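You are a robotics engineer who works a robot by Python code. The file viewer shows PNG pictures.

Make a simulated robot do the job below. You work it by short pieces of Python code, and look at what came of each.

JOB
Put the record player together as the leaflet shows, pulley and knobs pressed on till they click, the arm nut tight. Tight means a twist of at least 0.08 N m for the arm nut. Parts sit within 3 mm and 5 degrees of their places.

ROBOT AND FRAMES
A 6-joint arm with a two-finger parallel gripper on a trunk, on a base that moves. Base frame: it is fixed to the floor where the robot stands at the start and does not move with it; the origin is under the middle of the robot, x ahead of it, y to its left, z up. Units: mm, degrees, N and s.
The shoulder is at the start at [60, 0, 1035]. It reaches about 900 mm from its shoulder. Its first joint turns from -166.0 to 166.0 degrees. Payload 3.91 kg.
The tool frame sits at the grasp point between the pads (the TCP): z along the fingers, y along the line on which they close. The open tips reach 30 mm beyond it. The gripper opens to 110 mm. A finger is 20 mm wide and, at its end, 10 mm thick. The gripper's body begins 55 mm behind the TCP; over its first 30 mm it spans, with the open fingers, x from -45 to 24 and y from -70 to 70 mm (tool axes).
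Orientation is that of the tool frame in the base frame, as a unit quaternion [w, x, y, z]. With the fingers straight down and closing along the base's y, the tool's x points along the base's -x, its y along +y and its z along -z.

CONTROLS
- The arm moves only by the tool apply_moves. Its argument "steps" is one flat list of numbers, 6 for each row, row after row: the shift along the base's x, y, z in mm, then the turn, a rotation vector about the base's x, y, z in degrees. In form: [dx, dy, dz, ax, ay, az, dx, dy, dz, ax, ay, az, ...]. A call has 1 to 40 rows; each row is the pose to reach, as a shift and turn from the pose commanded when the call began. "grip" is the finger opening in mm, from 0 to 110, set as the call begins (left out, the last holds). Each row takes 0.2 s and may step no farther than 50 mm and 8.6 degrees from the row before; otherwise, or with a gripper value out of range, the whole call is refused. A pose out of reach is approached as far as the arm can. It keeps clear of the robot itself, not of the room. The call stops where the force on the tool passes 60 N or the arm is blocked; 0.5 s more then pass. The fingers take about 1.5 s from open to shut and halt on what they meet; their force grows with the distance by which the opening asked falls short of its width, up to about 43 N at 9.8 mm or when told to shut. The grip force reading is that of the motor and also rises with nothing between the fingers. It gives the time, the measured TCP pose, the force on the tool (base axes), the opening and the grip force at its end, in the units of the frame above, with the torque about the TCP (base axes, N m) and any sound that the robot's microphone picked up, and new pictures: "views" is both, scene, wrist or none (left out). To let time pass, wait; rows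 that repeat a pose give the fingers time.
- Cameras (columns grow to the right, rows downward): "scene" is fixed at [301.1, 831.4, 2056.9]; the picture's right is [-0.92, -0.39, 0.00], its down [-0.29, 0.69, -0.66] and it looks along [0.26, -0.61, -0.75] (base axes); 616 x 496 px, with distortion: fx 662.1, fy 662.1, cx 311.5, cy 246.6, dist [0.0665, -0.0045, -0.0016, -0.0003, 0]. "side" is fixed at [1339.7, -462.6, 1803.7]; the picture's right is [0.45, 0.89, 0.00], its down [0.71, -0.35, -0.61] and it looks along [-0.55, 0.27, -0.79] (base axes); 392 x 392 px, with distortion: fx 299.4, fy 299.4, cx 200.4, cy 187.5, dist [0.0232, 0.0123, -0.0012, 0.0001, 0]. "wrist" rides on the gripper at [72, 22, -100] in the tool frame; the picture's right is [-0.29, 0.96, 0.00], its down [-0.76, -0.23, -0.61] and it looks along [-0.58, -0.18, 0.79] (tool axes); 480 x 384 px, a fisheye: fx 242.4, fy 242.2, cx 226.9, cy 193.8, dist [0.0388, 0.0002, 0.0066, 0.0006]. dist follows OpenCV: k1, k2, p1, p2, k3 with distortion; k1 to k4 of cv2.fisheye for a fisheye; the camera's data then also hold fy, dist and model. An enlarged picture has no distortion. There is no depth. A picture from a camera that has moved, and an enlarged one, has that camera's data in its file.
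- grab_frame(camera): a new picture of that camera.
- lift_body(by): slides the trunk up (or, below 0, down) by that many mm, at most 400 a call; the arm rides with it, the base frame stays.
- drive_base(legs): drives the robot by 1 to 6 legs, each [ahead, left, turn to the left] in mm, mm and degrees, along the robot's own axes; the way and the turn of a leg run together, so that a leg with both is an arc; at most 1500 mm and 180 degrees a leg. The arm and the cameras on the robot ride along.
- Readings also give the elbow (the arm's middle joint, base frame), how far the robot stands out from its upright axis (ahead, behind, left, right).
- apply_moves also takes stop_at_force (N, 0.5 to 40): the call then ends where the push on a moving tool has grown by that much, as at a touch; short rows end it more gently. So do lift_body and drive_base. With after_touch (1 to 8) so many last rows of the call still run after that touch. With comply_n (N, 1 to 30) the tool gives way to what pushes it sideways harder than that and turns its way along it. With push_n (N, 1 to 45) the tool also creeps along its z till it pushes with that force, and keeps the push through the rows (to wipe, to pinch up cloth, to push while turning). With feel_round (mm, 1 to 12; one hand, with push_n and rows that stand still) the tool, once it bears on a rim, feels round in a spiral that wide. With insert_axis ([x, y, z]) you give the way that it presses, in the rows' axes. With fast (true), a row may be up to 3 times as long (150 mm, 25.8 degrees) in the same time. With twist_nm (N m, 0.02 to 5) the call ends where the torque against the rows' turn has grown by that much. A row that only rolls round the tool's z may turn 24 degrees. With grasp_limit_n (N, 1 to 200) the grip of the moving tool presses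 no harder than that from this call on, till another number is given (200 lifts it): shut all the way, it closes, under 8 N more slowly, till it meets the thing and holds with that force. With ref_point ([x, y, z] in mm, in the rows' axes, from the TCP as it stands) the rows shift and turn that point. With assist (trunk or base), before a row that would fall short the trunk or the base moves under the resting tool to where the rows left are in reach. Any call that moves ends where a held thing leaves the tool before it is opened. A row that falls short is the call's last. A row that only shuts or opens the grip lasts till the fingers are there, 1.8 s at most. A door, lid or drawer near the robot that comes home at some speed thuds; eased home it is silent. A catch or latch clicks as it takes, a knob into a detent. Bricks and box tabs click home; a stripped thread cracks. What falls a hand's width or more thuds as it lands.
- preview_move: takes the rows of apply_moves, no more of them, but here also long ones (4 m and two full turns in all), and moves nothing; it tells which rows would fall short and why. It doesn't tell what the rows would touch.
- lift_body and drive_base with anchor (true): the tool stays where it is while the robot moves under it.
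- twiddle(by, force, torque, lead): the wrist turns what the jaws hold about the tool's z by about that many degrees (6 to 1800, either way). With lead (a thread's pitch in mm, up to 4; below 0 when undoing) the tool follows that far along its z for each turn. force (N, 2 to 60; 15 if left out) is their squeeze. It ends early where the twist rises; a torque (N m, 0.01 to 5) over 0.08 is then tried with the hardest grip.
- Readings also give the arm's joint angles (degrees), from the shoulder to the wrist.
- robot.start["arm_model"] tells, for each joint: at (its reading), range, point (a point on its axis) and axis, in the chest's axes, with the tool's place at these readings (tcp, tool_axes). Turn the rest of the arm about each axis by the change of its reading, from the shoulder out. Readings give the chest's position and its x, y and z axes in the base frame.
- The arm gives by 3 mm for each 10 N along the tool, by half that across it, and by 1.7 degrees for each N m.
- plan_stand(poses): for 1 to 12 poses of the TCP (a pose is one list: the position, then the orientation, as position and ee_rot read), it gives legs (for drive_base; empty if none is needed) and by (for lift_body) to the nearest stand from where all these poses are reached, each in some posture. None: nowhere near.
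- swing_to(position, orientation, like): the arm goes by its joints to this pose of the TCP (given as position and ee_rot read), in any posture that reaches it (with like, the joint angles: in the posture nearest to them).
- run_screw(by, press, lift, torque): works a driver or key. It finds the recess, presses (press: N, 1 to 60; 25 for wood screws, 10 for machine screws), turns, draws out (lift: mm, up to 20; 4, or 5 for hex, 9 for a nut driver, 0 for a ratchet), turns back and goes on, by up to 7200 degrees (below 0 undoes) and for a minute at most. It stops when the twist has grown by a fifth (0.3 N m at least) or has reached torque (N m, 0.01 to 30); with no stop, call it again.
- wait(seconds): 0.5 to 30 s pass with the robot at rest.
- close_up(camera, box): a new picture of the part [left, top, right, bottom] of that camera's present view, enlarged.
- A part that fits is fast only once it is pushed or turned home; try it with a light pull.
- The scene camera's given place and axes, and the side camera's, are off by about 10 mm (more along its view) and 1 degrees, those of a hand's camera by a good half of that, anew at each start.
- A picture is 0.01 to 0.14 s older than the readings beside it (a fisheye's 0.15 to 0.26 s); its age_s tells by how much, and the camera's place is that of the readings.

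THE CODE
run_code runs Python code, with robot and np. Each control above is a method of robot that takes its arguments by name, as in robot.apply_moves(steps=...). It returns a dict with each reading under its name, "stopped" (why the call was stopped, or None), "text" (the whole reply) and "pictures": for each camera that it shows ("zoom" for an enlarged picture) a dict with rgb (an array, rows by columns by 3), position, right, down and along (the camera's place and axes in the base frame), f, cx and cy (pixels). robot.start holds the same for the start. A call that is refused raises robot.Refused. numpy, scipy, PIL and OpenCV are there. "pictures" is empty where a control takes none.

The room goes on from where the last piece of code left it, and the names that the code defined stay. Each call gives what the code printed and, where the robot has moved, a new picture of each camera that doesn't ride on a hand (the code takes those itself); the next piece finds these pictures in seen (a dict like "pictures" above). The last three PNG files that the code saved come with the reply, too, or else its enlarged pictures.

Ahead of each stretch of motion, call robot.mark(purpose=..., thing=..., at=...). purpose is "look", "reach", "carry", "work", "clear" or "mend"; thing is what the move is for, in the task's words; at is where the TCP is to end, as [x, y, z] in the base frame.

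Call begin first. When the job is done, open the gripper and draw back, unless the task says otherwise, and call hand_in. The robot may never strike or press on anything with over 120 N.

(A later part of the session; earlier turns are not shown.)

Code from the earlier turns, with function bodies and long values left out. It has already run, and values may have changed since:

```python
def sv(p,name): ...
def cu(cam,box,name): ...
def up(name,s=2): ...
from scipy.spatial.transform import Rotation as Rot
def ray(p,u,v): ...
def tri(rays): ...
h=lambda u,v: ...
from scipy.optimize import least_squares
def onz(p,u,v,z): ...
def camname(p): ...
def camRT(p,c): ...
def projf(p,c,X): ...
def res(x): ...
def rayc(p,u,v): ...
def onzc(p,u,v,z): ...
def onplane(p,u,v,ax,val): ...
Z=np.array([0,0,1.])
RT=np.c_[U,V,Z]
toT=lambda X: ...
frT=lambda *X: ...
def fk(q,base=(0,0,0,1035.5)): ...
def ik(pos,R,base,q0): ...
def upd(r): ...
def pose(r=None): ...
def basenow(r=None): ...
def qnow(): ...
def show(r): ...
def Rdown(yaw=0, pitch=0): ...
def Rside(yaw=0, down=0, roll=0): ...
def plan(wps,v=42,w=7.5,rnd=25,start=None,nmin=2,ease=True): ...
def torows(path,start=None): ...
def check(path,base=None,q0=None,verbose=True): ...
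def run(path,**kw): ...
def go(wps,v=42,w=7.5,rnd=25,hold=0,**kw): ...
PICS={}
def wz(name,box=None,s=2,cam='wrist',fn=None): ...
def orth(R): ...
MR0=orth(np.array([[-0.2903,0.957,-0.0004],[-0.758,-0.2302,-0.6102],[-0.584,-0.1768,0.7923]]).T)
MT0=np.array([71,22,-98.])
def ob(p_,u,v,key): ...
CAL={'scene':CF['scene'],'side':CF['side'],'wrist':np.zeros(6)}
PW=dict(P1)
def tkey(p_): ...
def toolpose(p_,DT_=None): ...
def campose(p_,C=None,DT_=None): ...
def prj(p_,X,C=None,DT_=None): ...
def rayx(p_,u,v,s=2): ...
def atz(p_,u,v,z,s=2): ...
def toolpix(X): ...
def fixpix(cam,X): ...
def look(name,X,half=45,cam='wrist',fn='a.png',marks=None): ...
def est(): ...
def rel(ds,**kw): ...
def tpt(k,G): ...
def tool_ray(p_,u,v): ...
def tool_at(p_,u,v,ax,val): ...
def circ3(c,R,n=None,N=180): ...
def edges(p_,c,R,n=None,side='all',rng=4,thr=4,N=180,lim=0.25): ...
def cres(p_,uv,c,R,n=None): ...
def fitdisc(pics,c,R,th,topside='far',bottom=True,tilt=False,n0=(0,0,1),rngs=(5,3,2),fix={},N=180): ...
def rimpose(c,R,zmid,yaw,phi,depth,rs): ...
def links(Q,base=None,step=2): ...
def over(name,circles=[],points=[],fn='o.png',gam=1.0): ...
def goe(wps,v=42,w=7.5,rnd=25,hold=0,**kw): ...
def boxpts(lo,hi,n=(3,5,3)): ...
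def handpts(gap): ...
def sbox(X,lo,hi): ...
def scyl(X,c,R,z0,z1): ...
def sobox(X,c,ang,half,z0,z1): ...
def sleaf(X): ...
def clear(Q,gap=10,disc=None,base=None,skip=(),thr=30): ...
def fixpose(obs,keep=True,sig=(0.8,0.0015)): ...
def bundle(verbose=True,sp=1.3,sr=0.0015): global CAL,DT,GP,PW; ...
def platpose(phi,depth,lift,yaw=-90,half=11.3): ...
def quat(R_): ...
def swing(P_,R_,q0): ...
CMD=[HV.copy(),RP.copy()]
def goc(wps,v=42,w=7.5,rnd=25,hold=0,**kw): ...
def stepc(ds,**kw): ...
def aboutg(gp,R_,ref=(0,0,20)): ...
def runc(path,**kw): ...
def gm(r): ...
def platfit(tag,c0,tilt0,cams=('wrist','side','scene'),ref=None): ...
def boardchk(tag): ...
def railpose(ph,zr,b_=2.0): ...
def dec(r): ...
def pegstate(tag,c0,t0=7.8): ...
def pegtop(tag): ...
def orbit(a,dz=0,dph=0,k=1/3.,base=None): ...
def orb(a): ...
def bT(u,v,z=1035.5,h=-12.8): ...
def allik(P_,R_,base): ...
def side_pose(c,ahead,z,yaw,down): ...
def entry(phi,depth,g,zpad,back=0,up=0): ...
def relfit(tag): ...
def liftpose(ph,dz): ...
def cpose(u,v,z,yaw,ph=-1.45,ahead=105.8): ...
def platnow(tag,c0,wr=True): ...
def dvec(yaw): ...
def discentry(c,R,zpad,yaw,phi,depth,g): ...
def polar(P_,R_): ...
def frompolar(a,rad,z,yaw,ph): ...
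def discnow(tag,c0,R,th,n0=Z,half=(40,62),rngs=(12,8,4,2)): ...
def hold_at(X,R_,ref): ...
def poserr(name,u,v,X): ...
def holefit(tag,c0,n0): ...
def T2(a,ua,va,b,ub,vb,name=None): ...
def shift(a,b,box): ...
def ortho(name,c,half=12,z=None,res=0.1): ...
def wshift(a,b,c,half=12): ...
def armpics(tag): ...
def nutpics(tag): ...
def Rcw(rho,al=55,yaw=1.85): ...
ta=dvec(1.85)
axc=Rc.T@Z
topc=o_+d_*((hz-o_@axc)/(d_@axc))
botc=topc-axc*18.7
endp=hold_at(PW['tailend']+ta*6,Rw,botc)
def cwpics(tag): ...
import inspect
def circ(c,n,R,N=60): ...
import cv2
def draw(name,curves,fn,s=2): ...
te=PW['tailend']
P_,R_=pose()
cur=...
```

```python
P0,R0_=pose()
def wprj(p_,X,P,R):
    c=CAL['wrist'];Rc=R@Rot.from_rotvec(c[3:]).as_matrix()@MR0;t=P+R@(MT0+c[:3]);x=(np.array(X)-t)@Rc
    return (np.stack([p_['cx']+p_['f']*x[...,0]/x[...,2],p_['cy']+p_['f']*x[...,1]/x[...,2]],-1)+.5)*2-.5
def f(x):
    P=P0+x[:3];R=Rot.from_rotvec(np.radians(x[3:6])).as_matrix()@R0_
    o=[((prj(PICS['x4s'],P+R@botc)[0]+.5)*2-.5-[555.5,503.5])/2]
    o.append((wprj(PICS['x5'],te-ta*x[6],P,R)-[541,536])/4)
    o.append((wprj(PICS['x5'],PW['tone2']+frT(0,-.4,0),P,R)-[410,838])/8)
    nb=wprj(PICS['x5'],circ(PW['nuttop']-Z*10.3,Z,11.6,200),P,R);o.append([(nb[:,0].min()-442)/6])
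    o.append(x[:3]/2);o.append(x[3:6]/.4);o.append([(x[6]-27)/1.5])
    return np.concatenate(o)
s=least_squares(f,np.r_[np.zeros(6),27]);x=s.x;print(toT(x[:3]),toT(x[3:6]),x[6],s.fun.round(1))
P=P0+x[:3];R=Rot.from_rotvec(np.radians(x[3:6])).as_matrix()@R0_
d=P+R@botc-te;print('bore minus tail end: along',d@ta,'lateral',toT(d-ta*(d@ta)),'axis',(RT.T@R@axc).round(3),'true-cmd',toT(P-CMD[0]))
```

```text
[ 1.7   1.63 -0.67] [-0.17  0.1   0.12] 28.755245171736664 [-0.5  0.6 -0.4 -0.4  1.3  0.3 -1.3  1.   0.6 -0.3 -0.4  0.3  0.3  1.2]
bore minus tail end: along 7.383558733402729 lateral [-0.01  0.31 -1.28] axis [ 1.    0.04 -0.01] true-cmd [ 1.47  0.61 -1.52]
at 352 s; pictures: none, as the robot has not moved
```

```python
tT=toT(ta)
robot.mark(purpose='carry',thing='counterweight',at=list(CMD[0]-ta*33))
r=stepc([tuple(-tT*k+np.array([0,0,.3])*min(1,k/2)) for k in (1.5,3,4,4.2)],stop_at_force=4)
import time;time.sleep(.6)
look('x6s',te,20,cam='scene',fn='c.png');look('x6',te-ta*22,30,fn='a.png')
def cwcur():
    P_,R_=pose()
    return [(circ(te,ta,3.9),(0,0,255)),(circ(te-ta*28,ta,3.9),(0,0,255)),(circ(PW['nuttop']-Z*10.3,Z,11.6),(255,0,0)),(circ(PW['tone2'],Z,3),(0,255,0)),
     (circ(P_+R_@botc,R_@axc,11.7),(0,255,255)),(circ(P_+R_@botc,R_@axc,4.35),(0,255,255))]
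draw('x6',cwcur(),'a.png');draw('x6s',cwcur(),'c.png')
```

```text
t 352.5 stop None | T [792.32 -46.64 905.8 ] zT [-0.58 -0.09 -0.81] F [ 0.9   0.09 -0.5 ] M [ 0.03 -0.   -0.01] gap 22.5 gf 33.2 q [-14.9, 70.9, 0.0, 32.8, 3.4, 111.7, -165.4]
    ["joints allow a turn about the tool's z of: [330.0, 0.0]"]
   cmd [791.48 -47.42 907.25] read-cmd [ 0.84  0.79 -1.45]
at 353 s; pictures: scene, side, a.png, c.png
```

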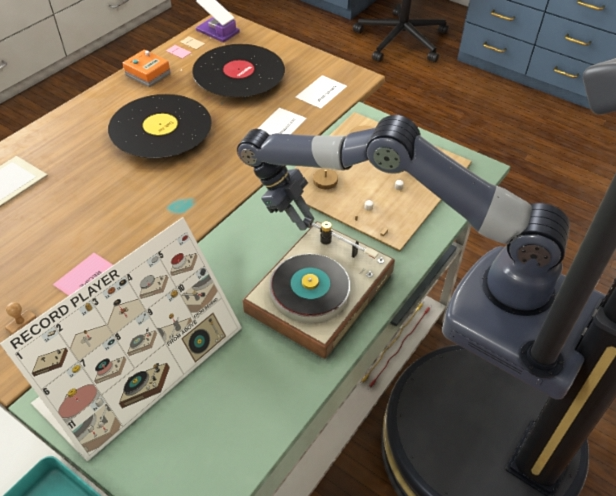

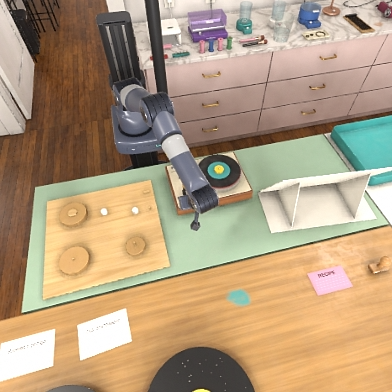

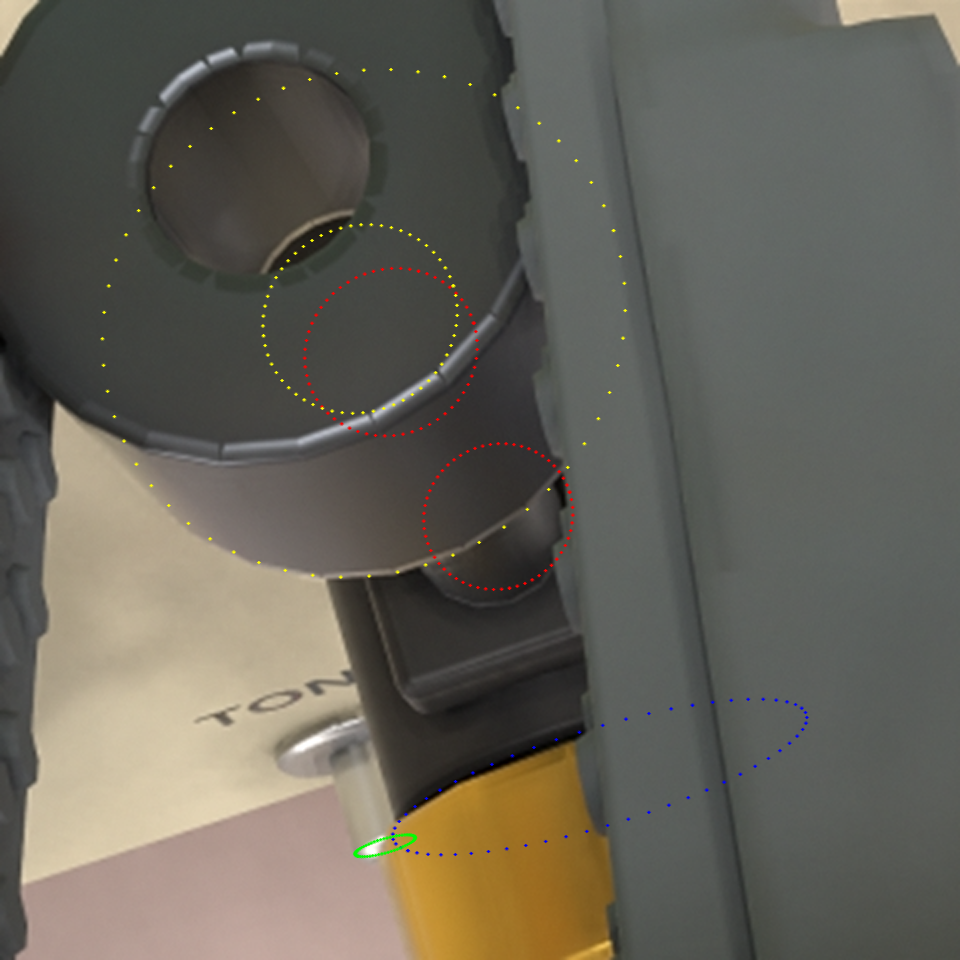

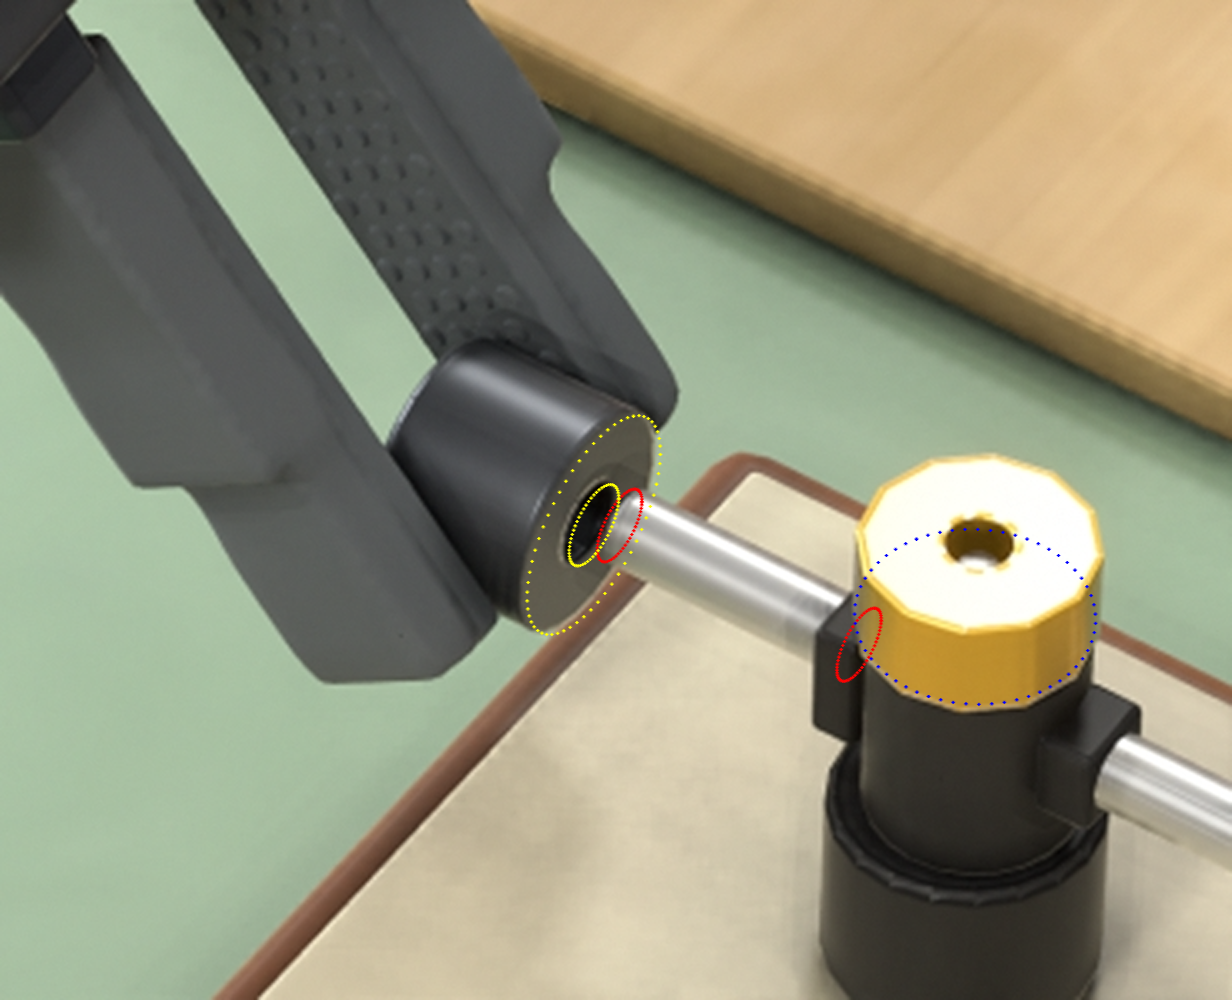

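```python
def cwsolve(sn,suv,wn,juv,tuv,nl):
    P0,R0_=pose()
    def f(x):
        P=P0+x[:3];R=Rot.from_rotvec(np.radians(x[3:6])).as_matrix()@R0_
        o=[((prj(PICS[sn],P+R@botc)[0]+.5)*2-.5-suv)/2]
        o.append((wprj(PICS[wn],te-ta*x[6],P,R)-juv)/4)
        o.append((wprj(PICS[wn],PW['tone2']+frT(0,-.4,0),P,R)-tuv)/8)
        nb=wprj(PICS[wn],circ(PW['nuttop']-Z*10.3,Z,11.6,200),P,R);o.append([(nb[:,0].min()-nl)/6])
        o.append(x[:3]/2);o.append(x[3:6]/.4);o.append([(x[6]-27)/1.5])
        return np.concatenate(o)
    s=least_squares(f,np.r_[np.zeros(6),27]);x=s.x;print(toT(x[:3]),toT(x[3:6]),x[6],s.fun.round(1))
    P=P0+x[:3];R=Rot.from_rotvec(np.radians(x[3:6])).as_matrix()@R0_
    d=P+R@botc-te;print('bore minus tail end: along',d@ta,'lateral',toT(d-ta*(d@ta)),'axis',(RT.T@R@axc).round(3),'true-cmd',toT(P-CMD[0]))
cwsolve('x6s',[588.5,520.5],'x6',[489,532],[366,850],390)
```

```text
[ 1.04 -0.31 -0.62] [-0.14  0.15  0.33] 27.657920088370513 [-0.2  0.3 -0.  -0.2  1.   0.2 -0.9  0.5 -0.3 -0.3 -0.3  0.4  0.8  0.4]
bore minus tail end: along 3.573464883064432 lateral [-0.    0.08 -1.51] axis [ 1.    0.04 -0.01] true-cmd [ 1.87  0.48 -2.07]
at 353 s; pictures: none, as the robot has not moved
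```

```python
r=stepc([tuple(-tT*k+np.array([0,0,h])) for k,h in ((.5,.8),(1.3,1.3),(2,1.4))],stop_at_force=4)
time.sleep(.6)
look('x7s',te,20,cam='scene',fn='c.png');look('x7',te-ta*22,30,fn='a.png')
draw('x7',cwcur(),'a.png');draw('x7s',[(circ(te+ta*1.5,ta,11.7),(0,0,255))],'c.png')
```

```text
t 353.3 stop None | T [790.46 -47.96 906.5 ] zT [-0.58 -0.09 -0.81] F [-1.45  0.09 -0.7 ] M [ 0.02 -0.02  0.01] gap 22.5 gf 33.3 q [-14.8, 70.5, 0.0, 33.5, 3.4, 111.5, -165.5]
    ["joints allow a turn about the tool's z of: [330.0, 0.0]"]
   cmd [789.48 -47.49 908.65] read-cmd [ 0.98 -0.48 -2.15]
at 353 s; pictures: scene, side, a.png, c.png
```

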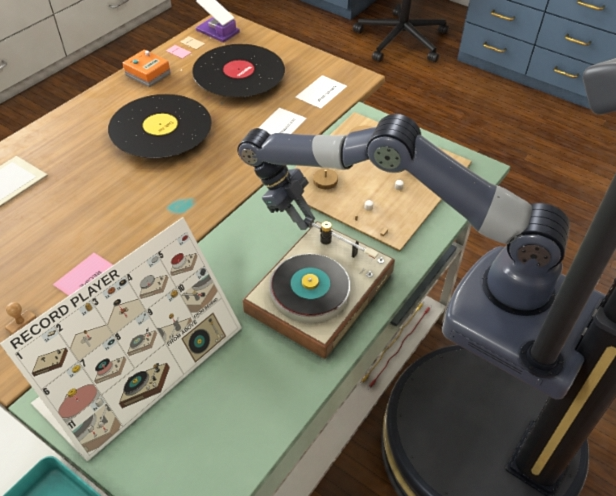

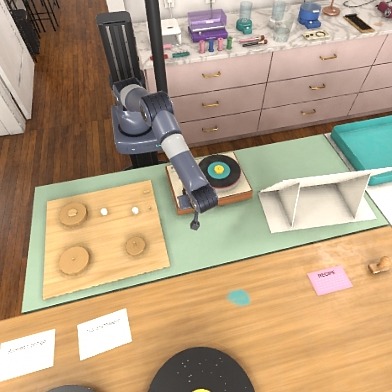

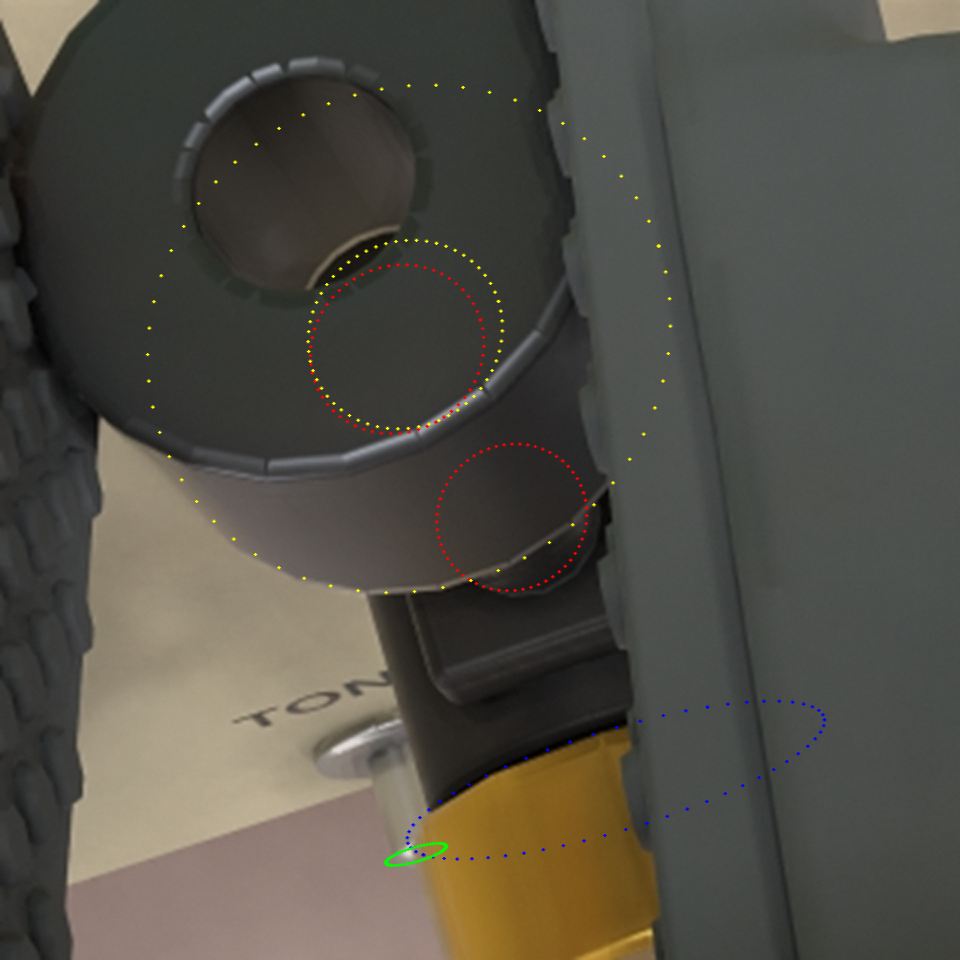

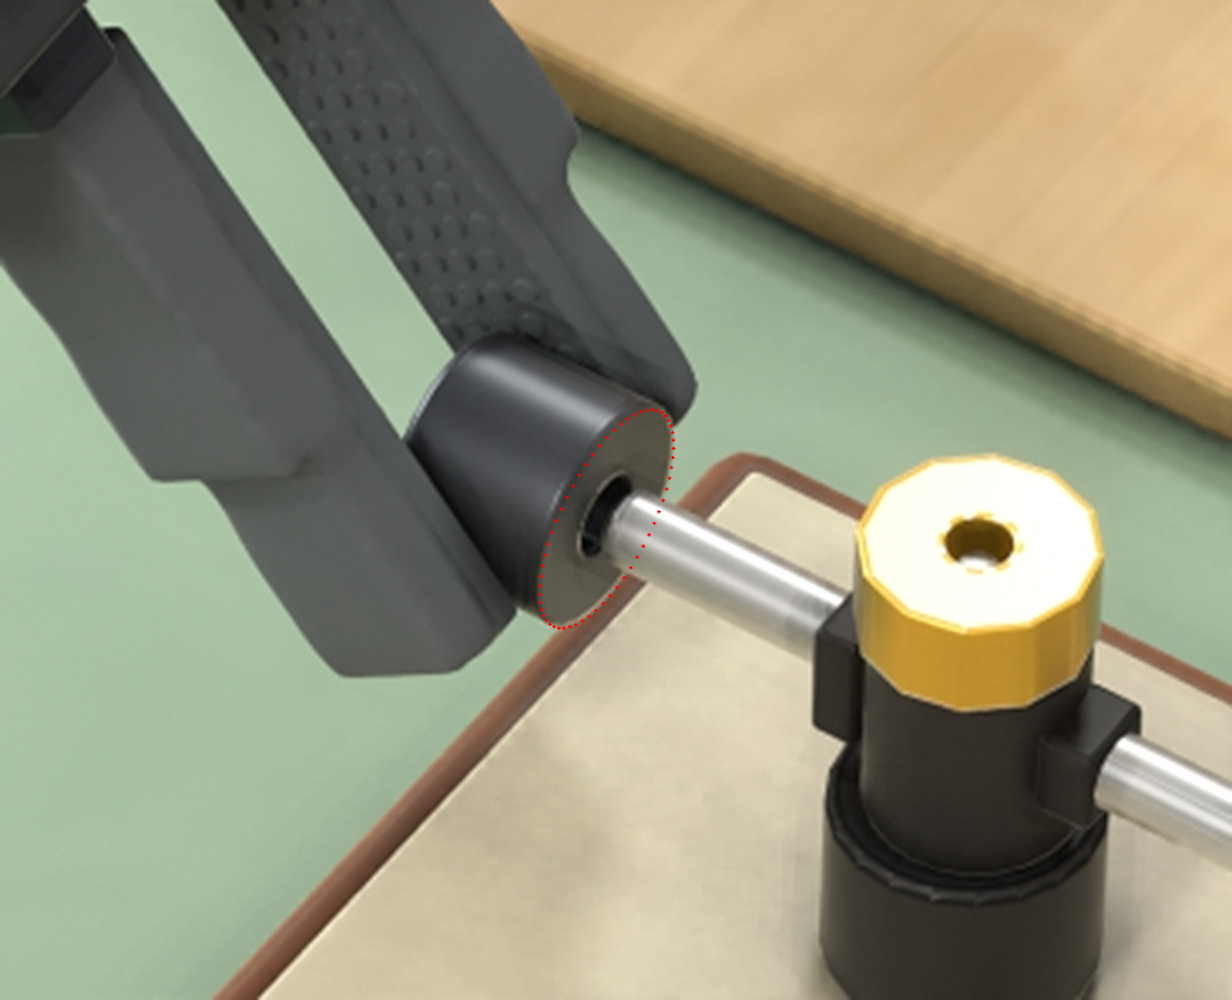

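```python
robot.mark(purpose='work',thing='counterweight',at=list(CMD[0]-ta*29))
ks=[1.2,2.4,3.6,5,7,9.5,12.5,15.5,18.5,21,23.5,25.5,27,28,29,30,31]
r=stepc([tuple(-tT*k) for k in ks],stop_at_force=5)
time.sleep(.6)
look('x8s',te-ta*10,20,cam='scene',fn='c.png');look('x8',te-ta*22,45,fn='a.png')
P_,R_=pose();d=P_+R_@botc-te;print(d@ta,toT(d-ta*(d@ta)))
```

```text
t 357.3 stop stopped in row 17: the force on the tool changed by as much as was asked; the commanded pose now lies on the row's line, as far along as the tool got | T [761.   -47.13 907.3 ] zT [-0.57 -0.1  -0.81] F [ 0.27  0.16 -0.3 ] M [ 0.02 -0.02 -0.01] gap 22.5 gf 33.1 q [-15.5, 64.9, 0.0, 44.6, 3.6, 105.7, -165.1]
    ["joints allow a turn about the tool's z of: [330.0, 0.0]", "stopped in row 17: the force on the tool changed by as much as was asked; the commanded pose now lies on the row's line, as far along as the tool got"]
   cmd [761.   -47.13 907.3 ] read-cmd [0. 0. 0.]
-28.705019503030538 [-0.04  1.13  0.46]
at 357 s; pictures: scene, side, c.png, a.png
```

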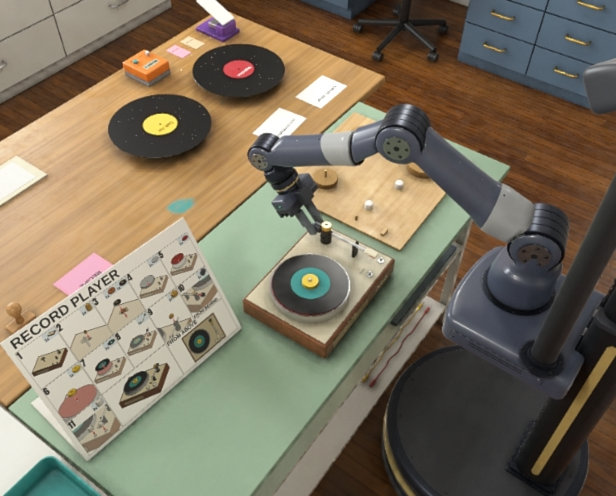

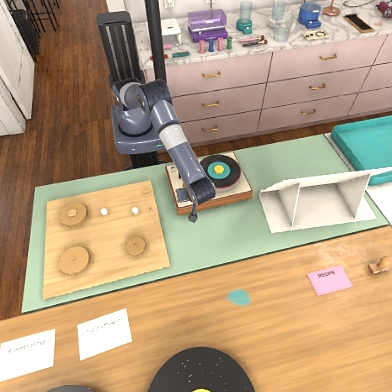

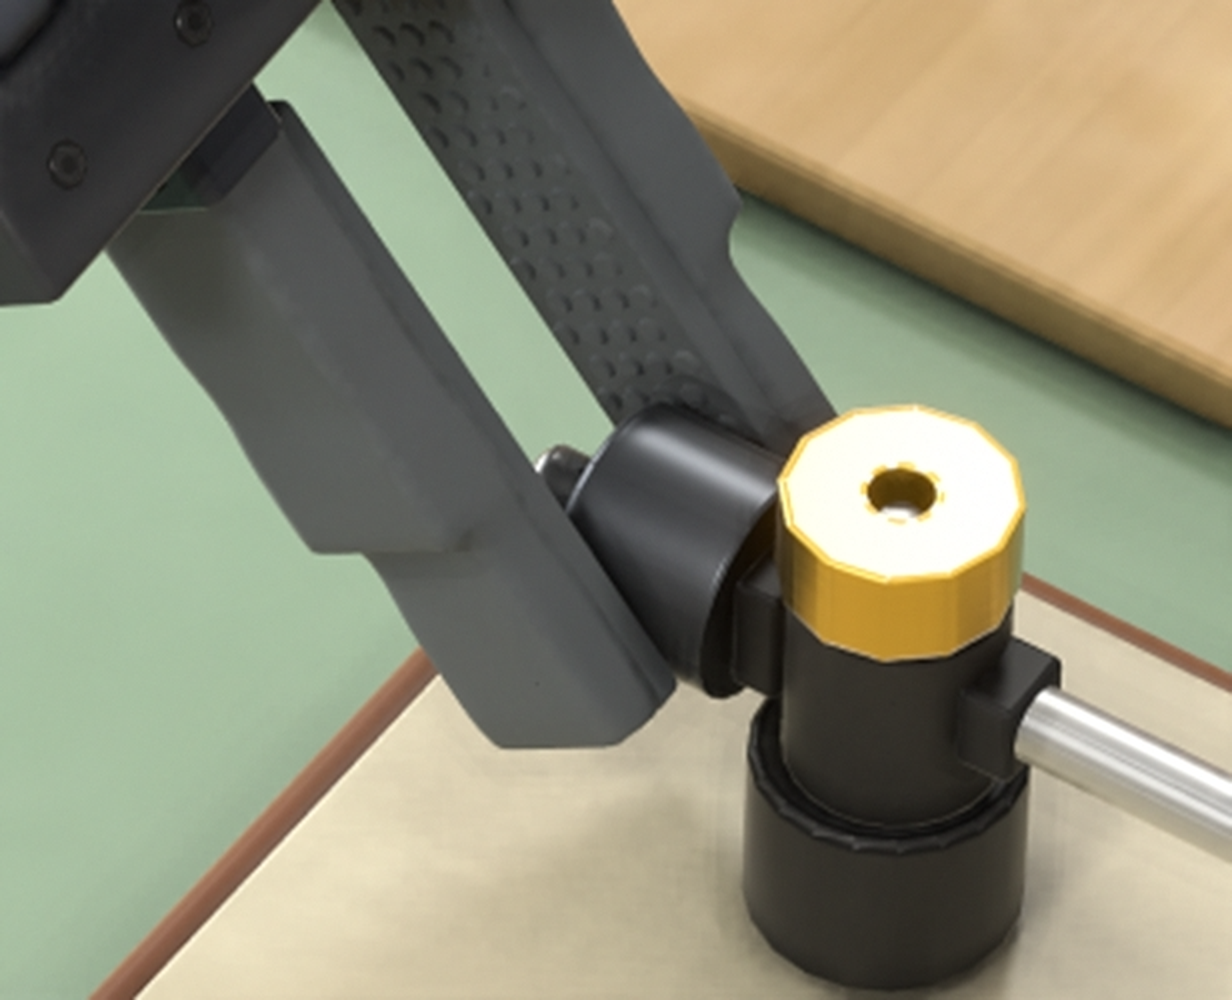

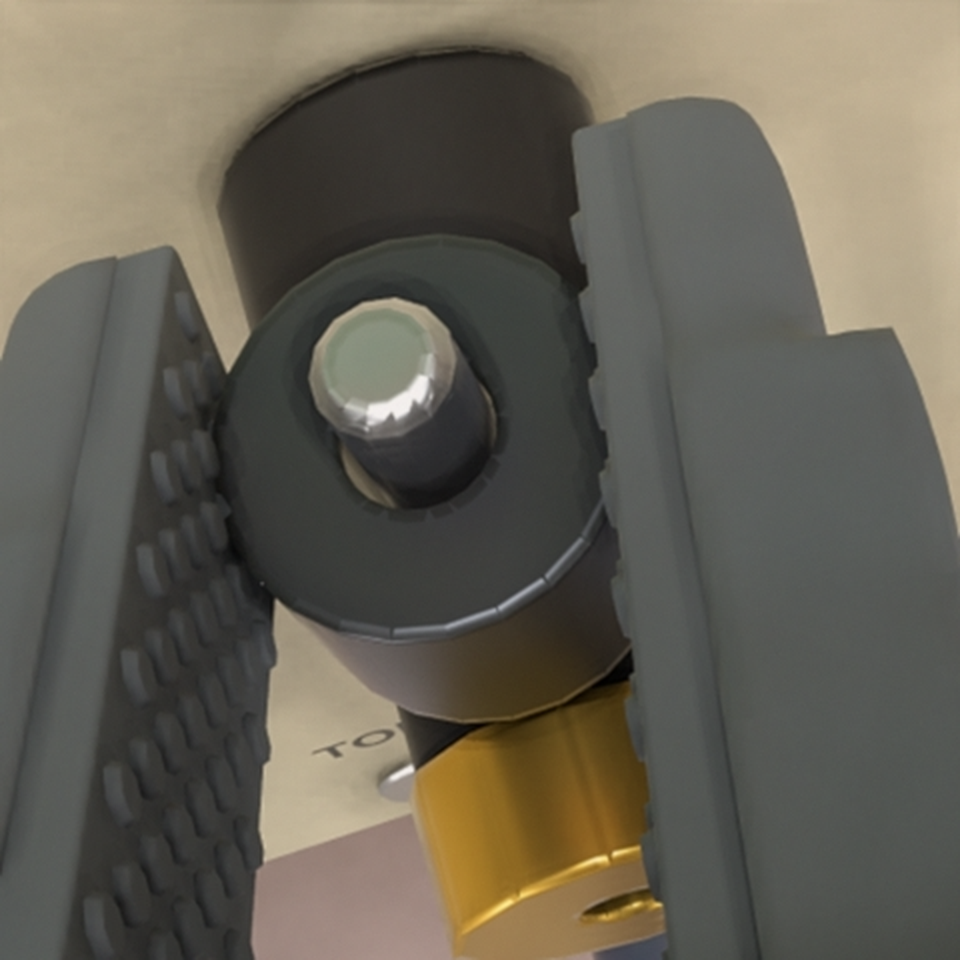

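```python
wz('lf1',[170,262,230,322],cam='scene',fn='a.png')
wz('lf2',[60,405,130,465],cam='scene',fn='b.png')
look('x8z',te-ta*26,9,cam='scene',fn='c.png')
```

```text
at 357 s; pictures: a.png, b.png, c.png
```

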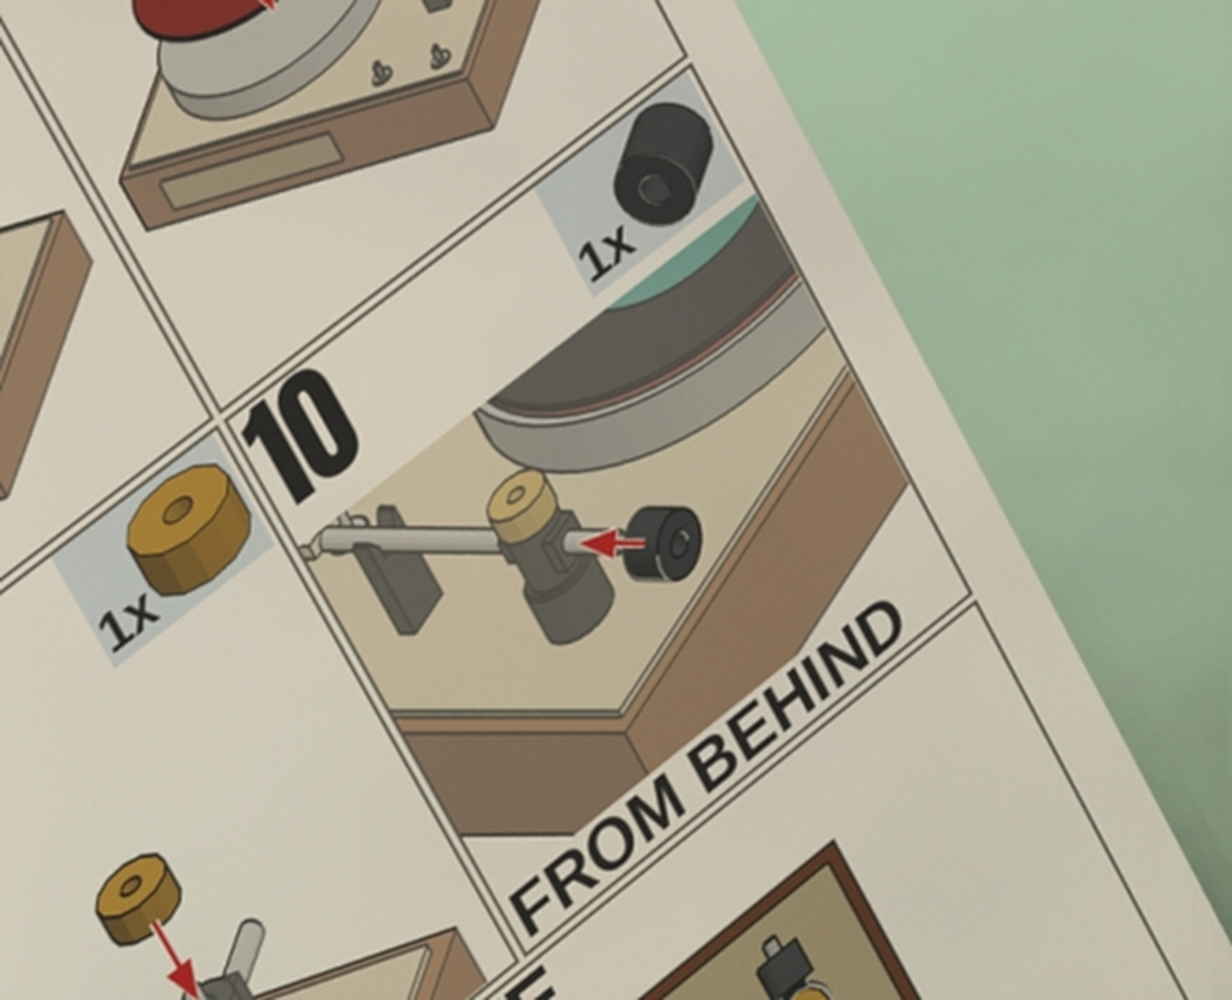

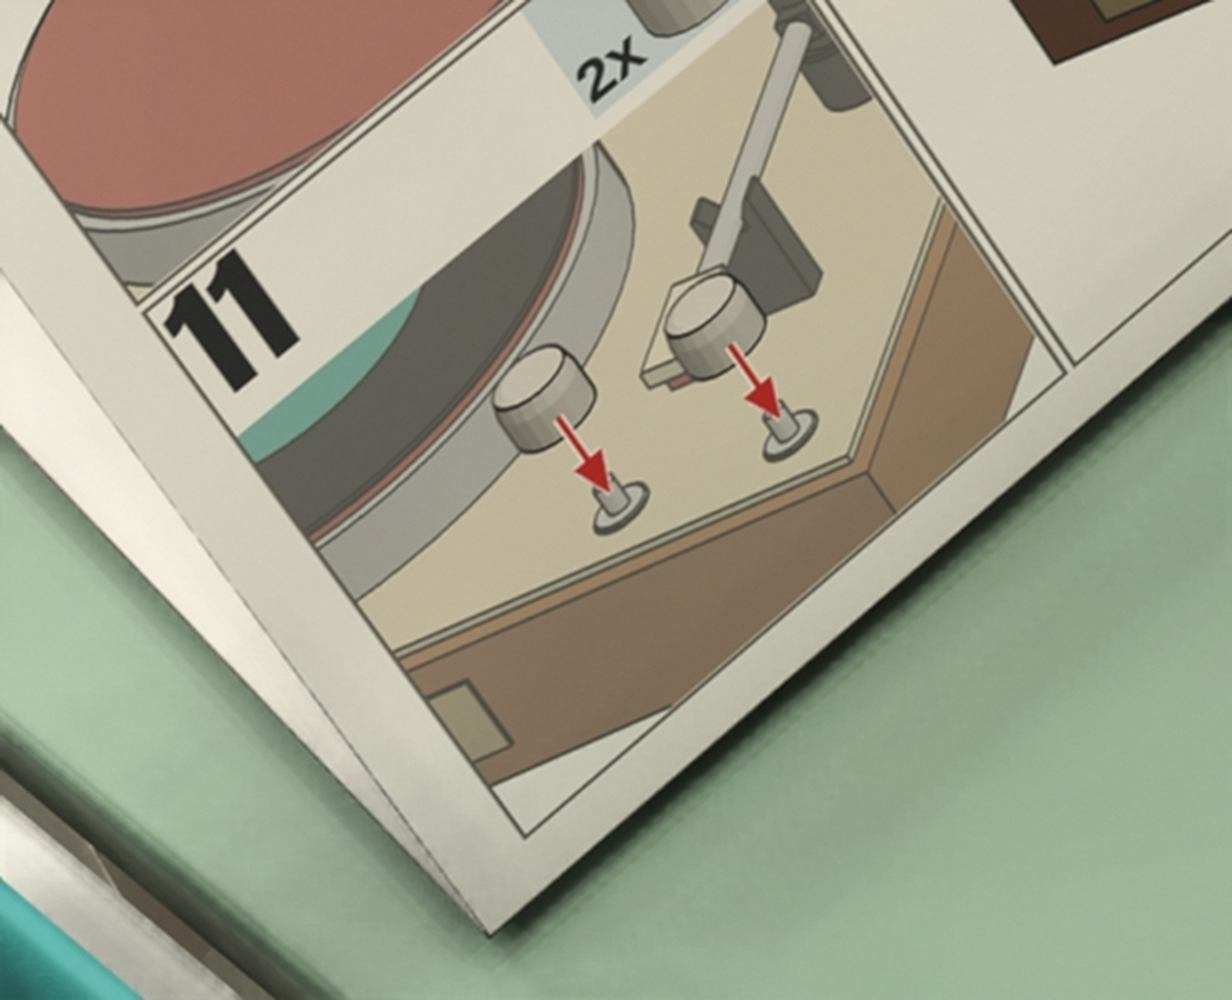

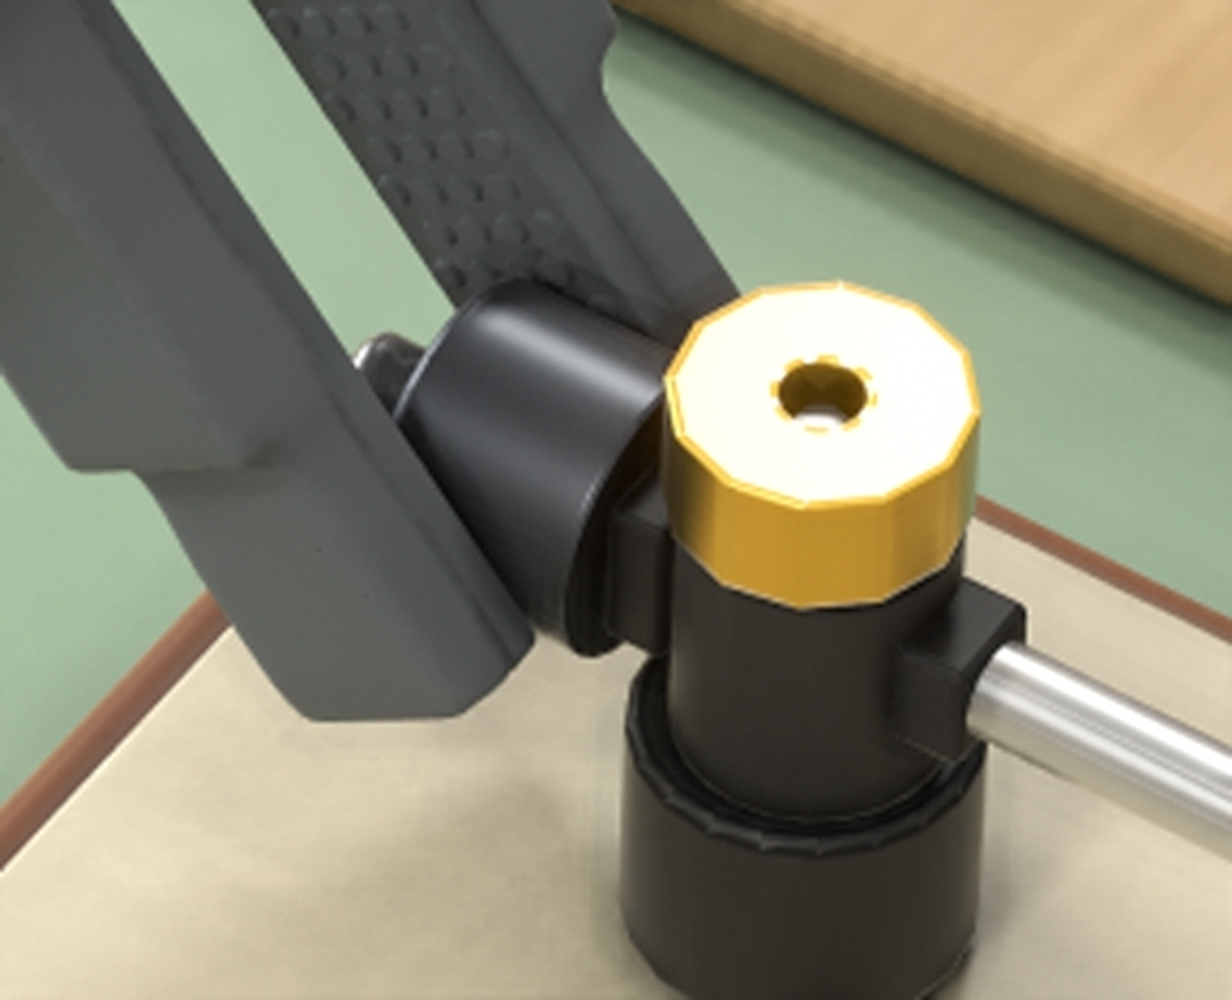

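```python
kA=frT(696,-373.5,826);kB=frT(720.5,-257,826)
look('kA1',kA-Z*8,12,cam='scene',fn='a.png');look('kA2',kA-Z*8,9,cam='side',fn='b.png')
wz('lf3',[175,310,235,370],cam='scene',fn='c.png')
```

```text
at 357 s; pictures: a.png, b.png, c.png
```

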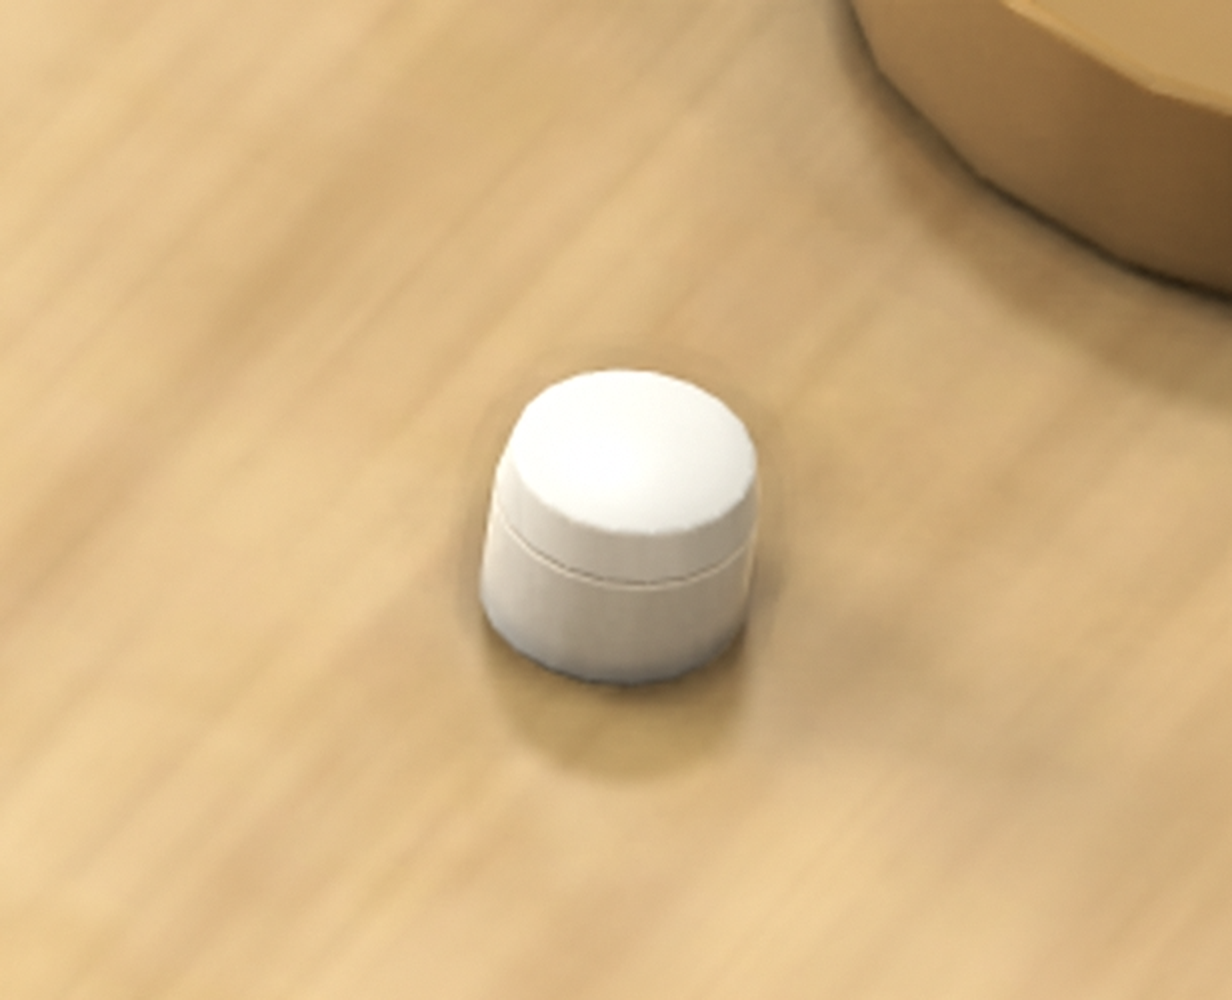

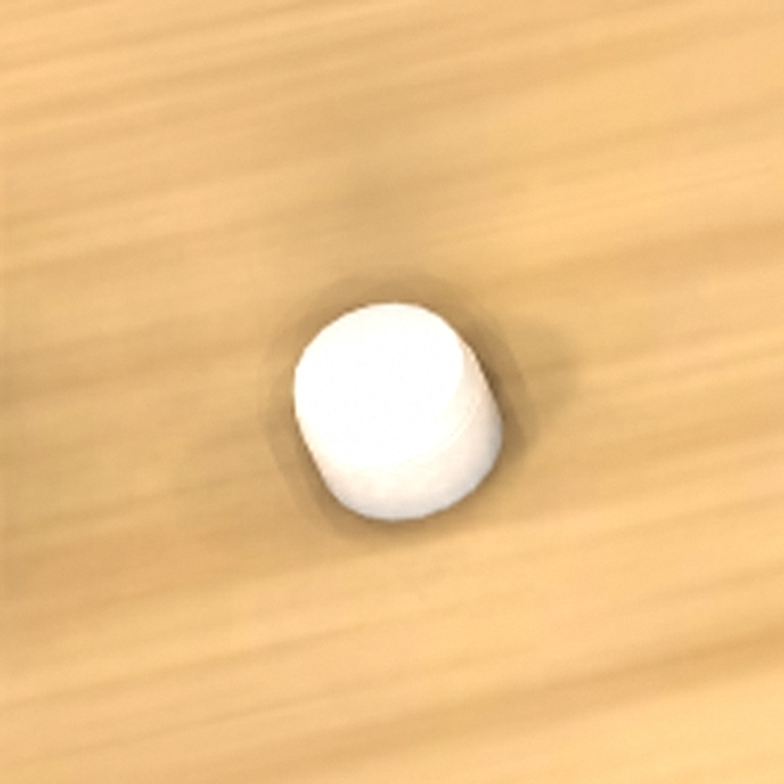

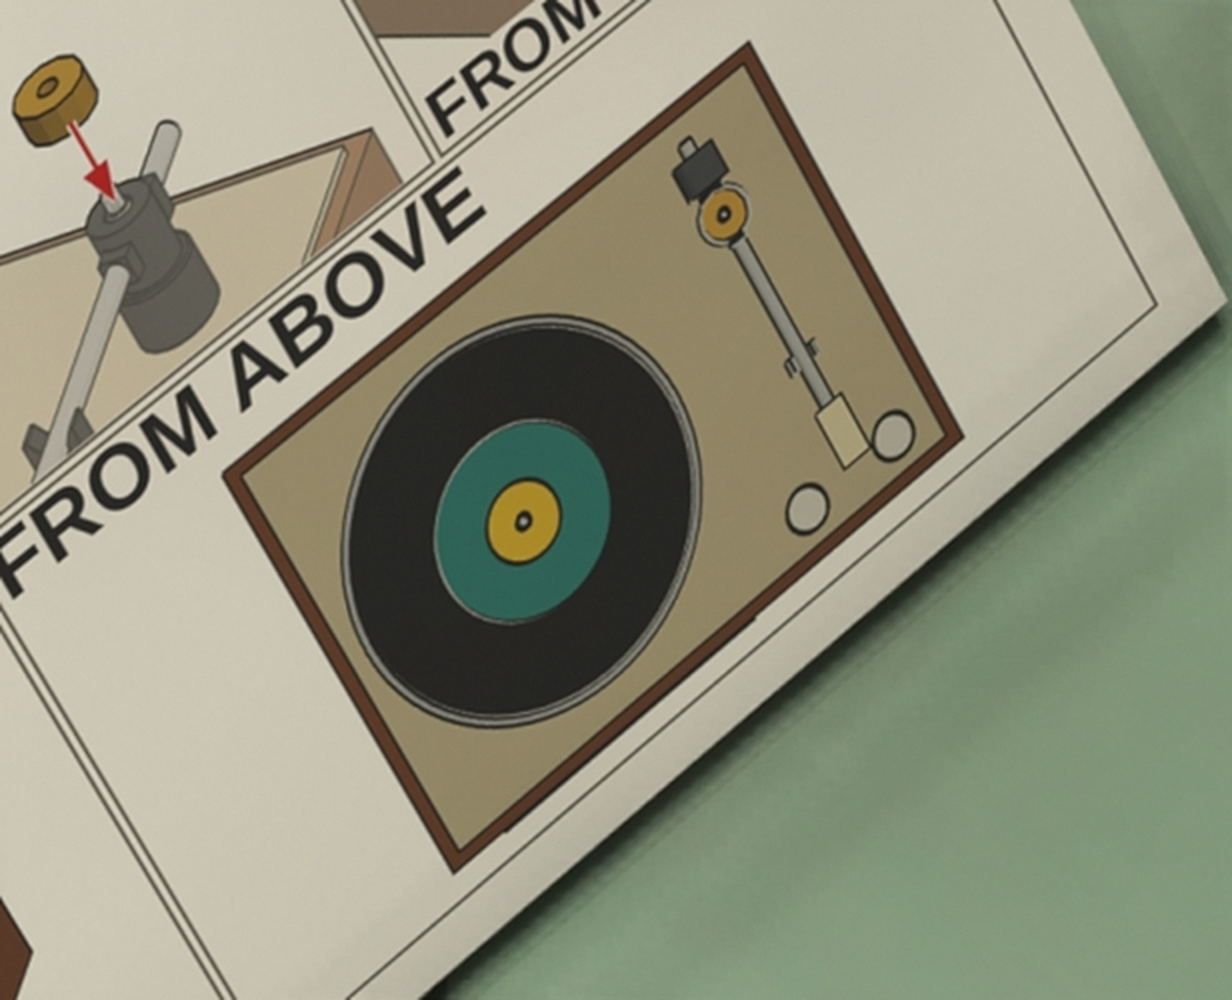

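```python
look('kB1',kB-Z*8,12,cam='scene',fn='a.png');look('kB2',kB-Z*8,9,cam='side',fn='b.png')
look('sh1',frT(585,-52,875),30,cam='scene',fn='c.png')
```

```text
at 357 s; pictures: a.png, b.png, c.png
```

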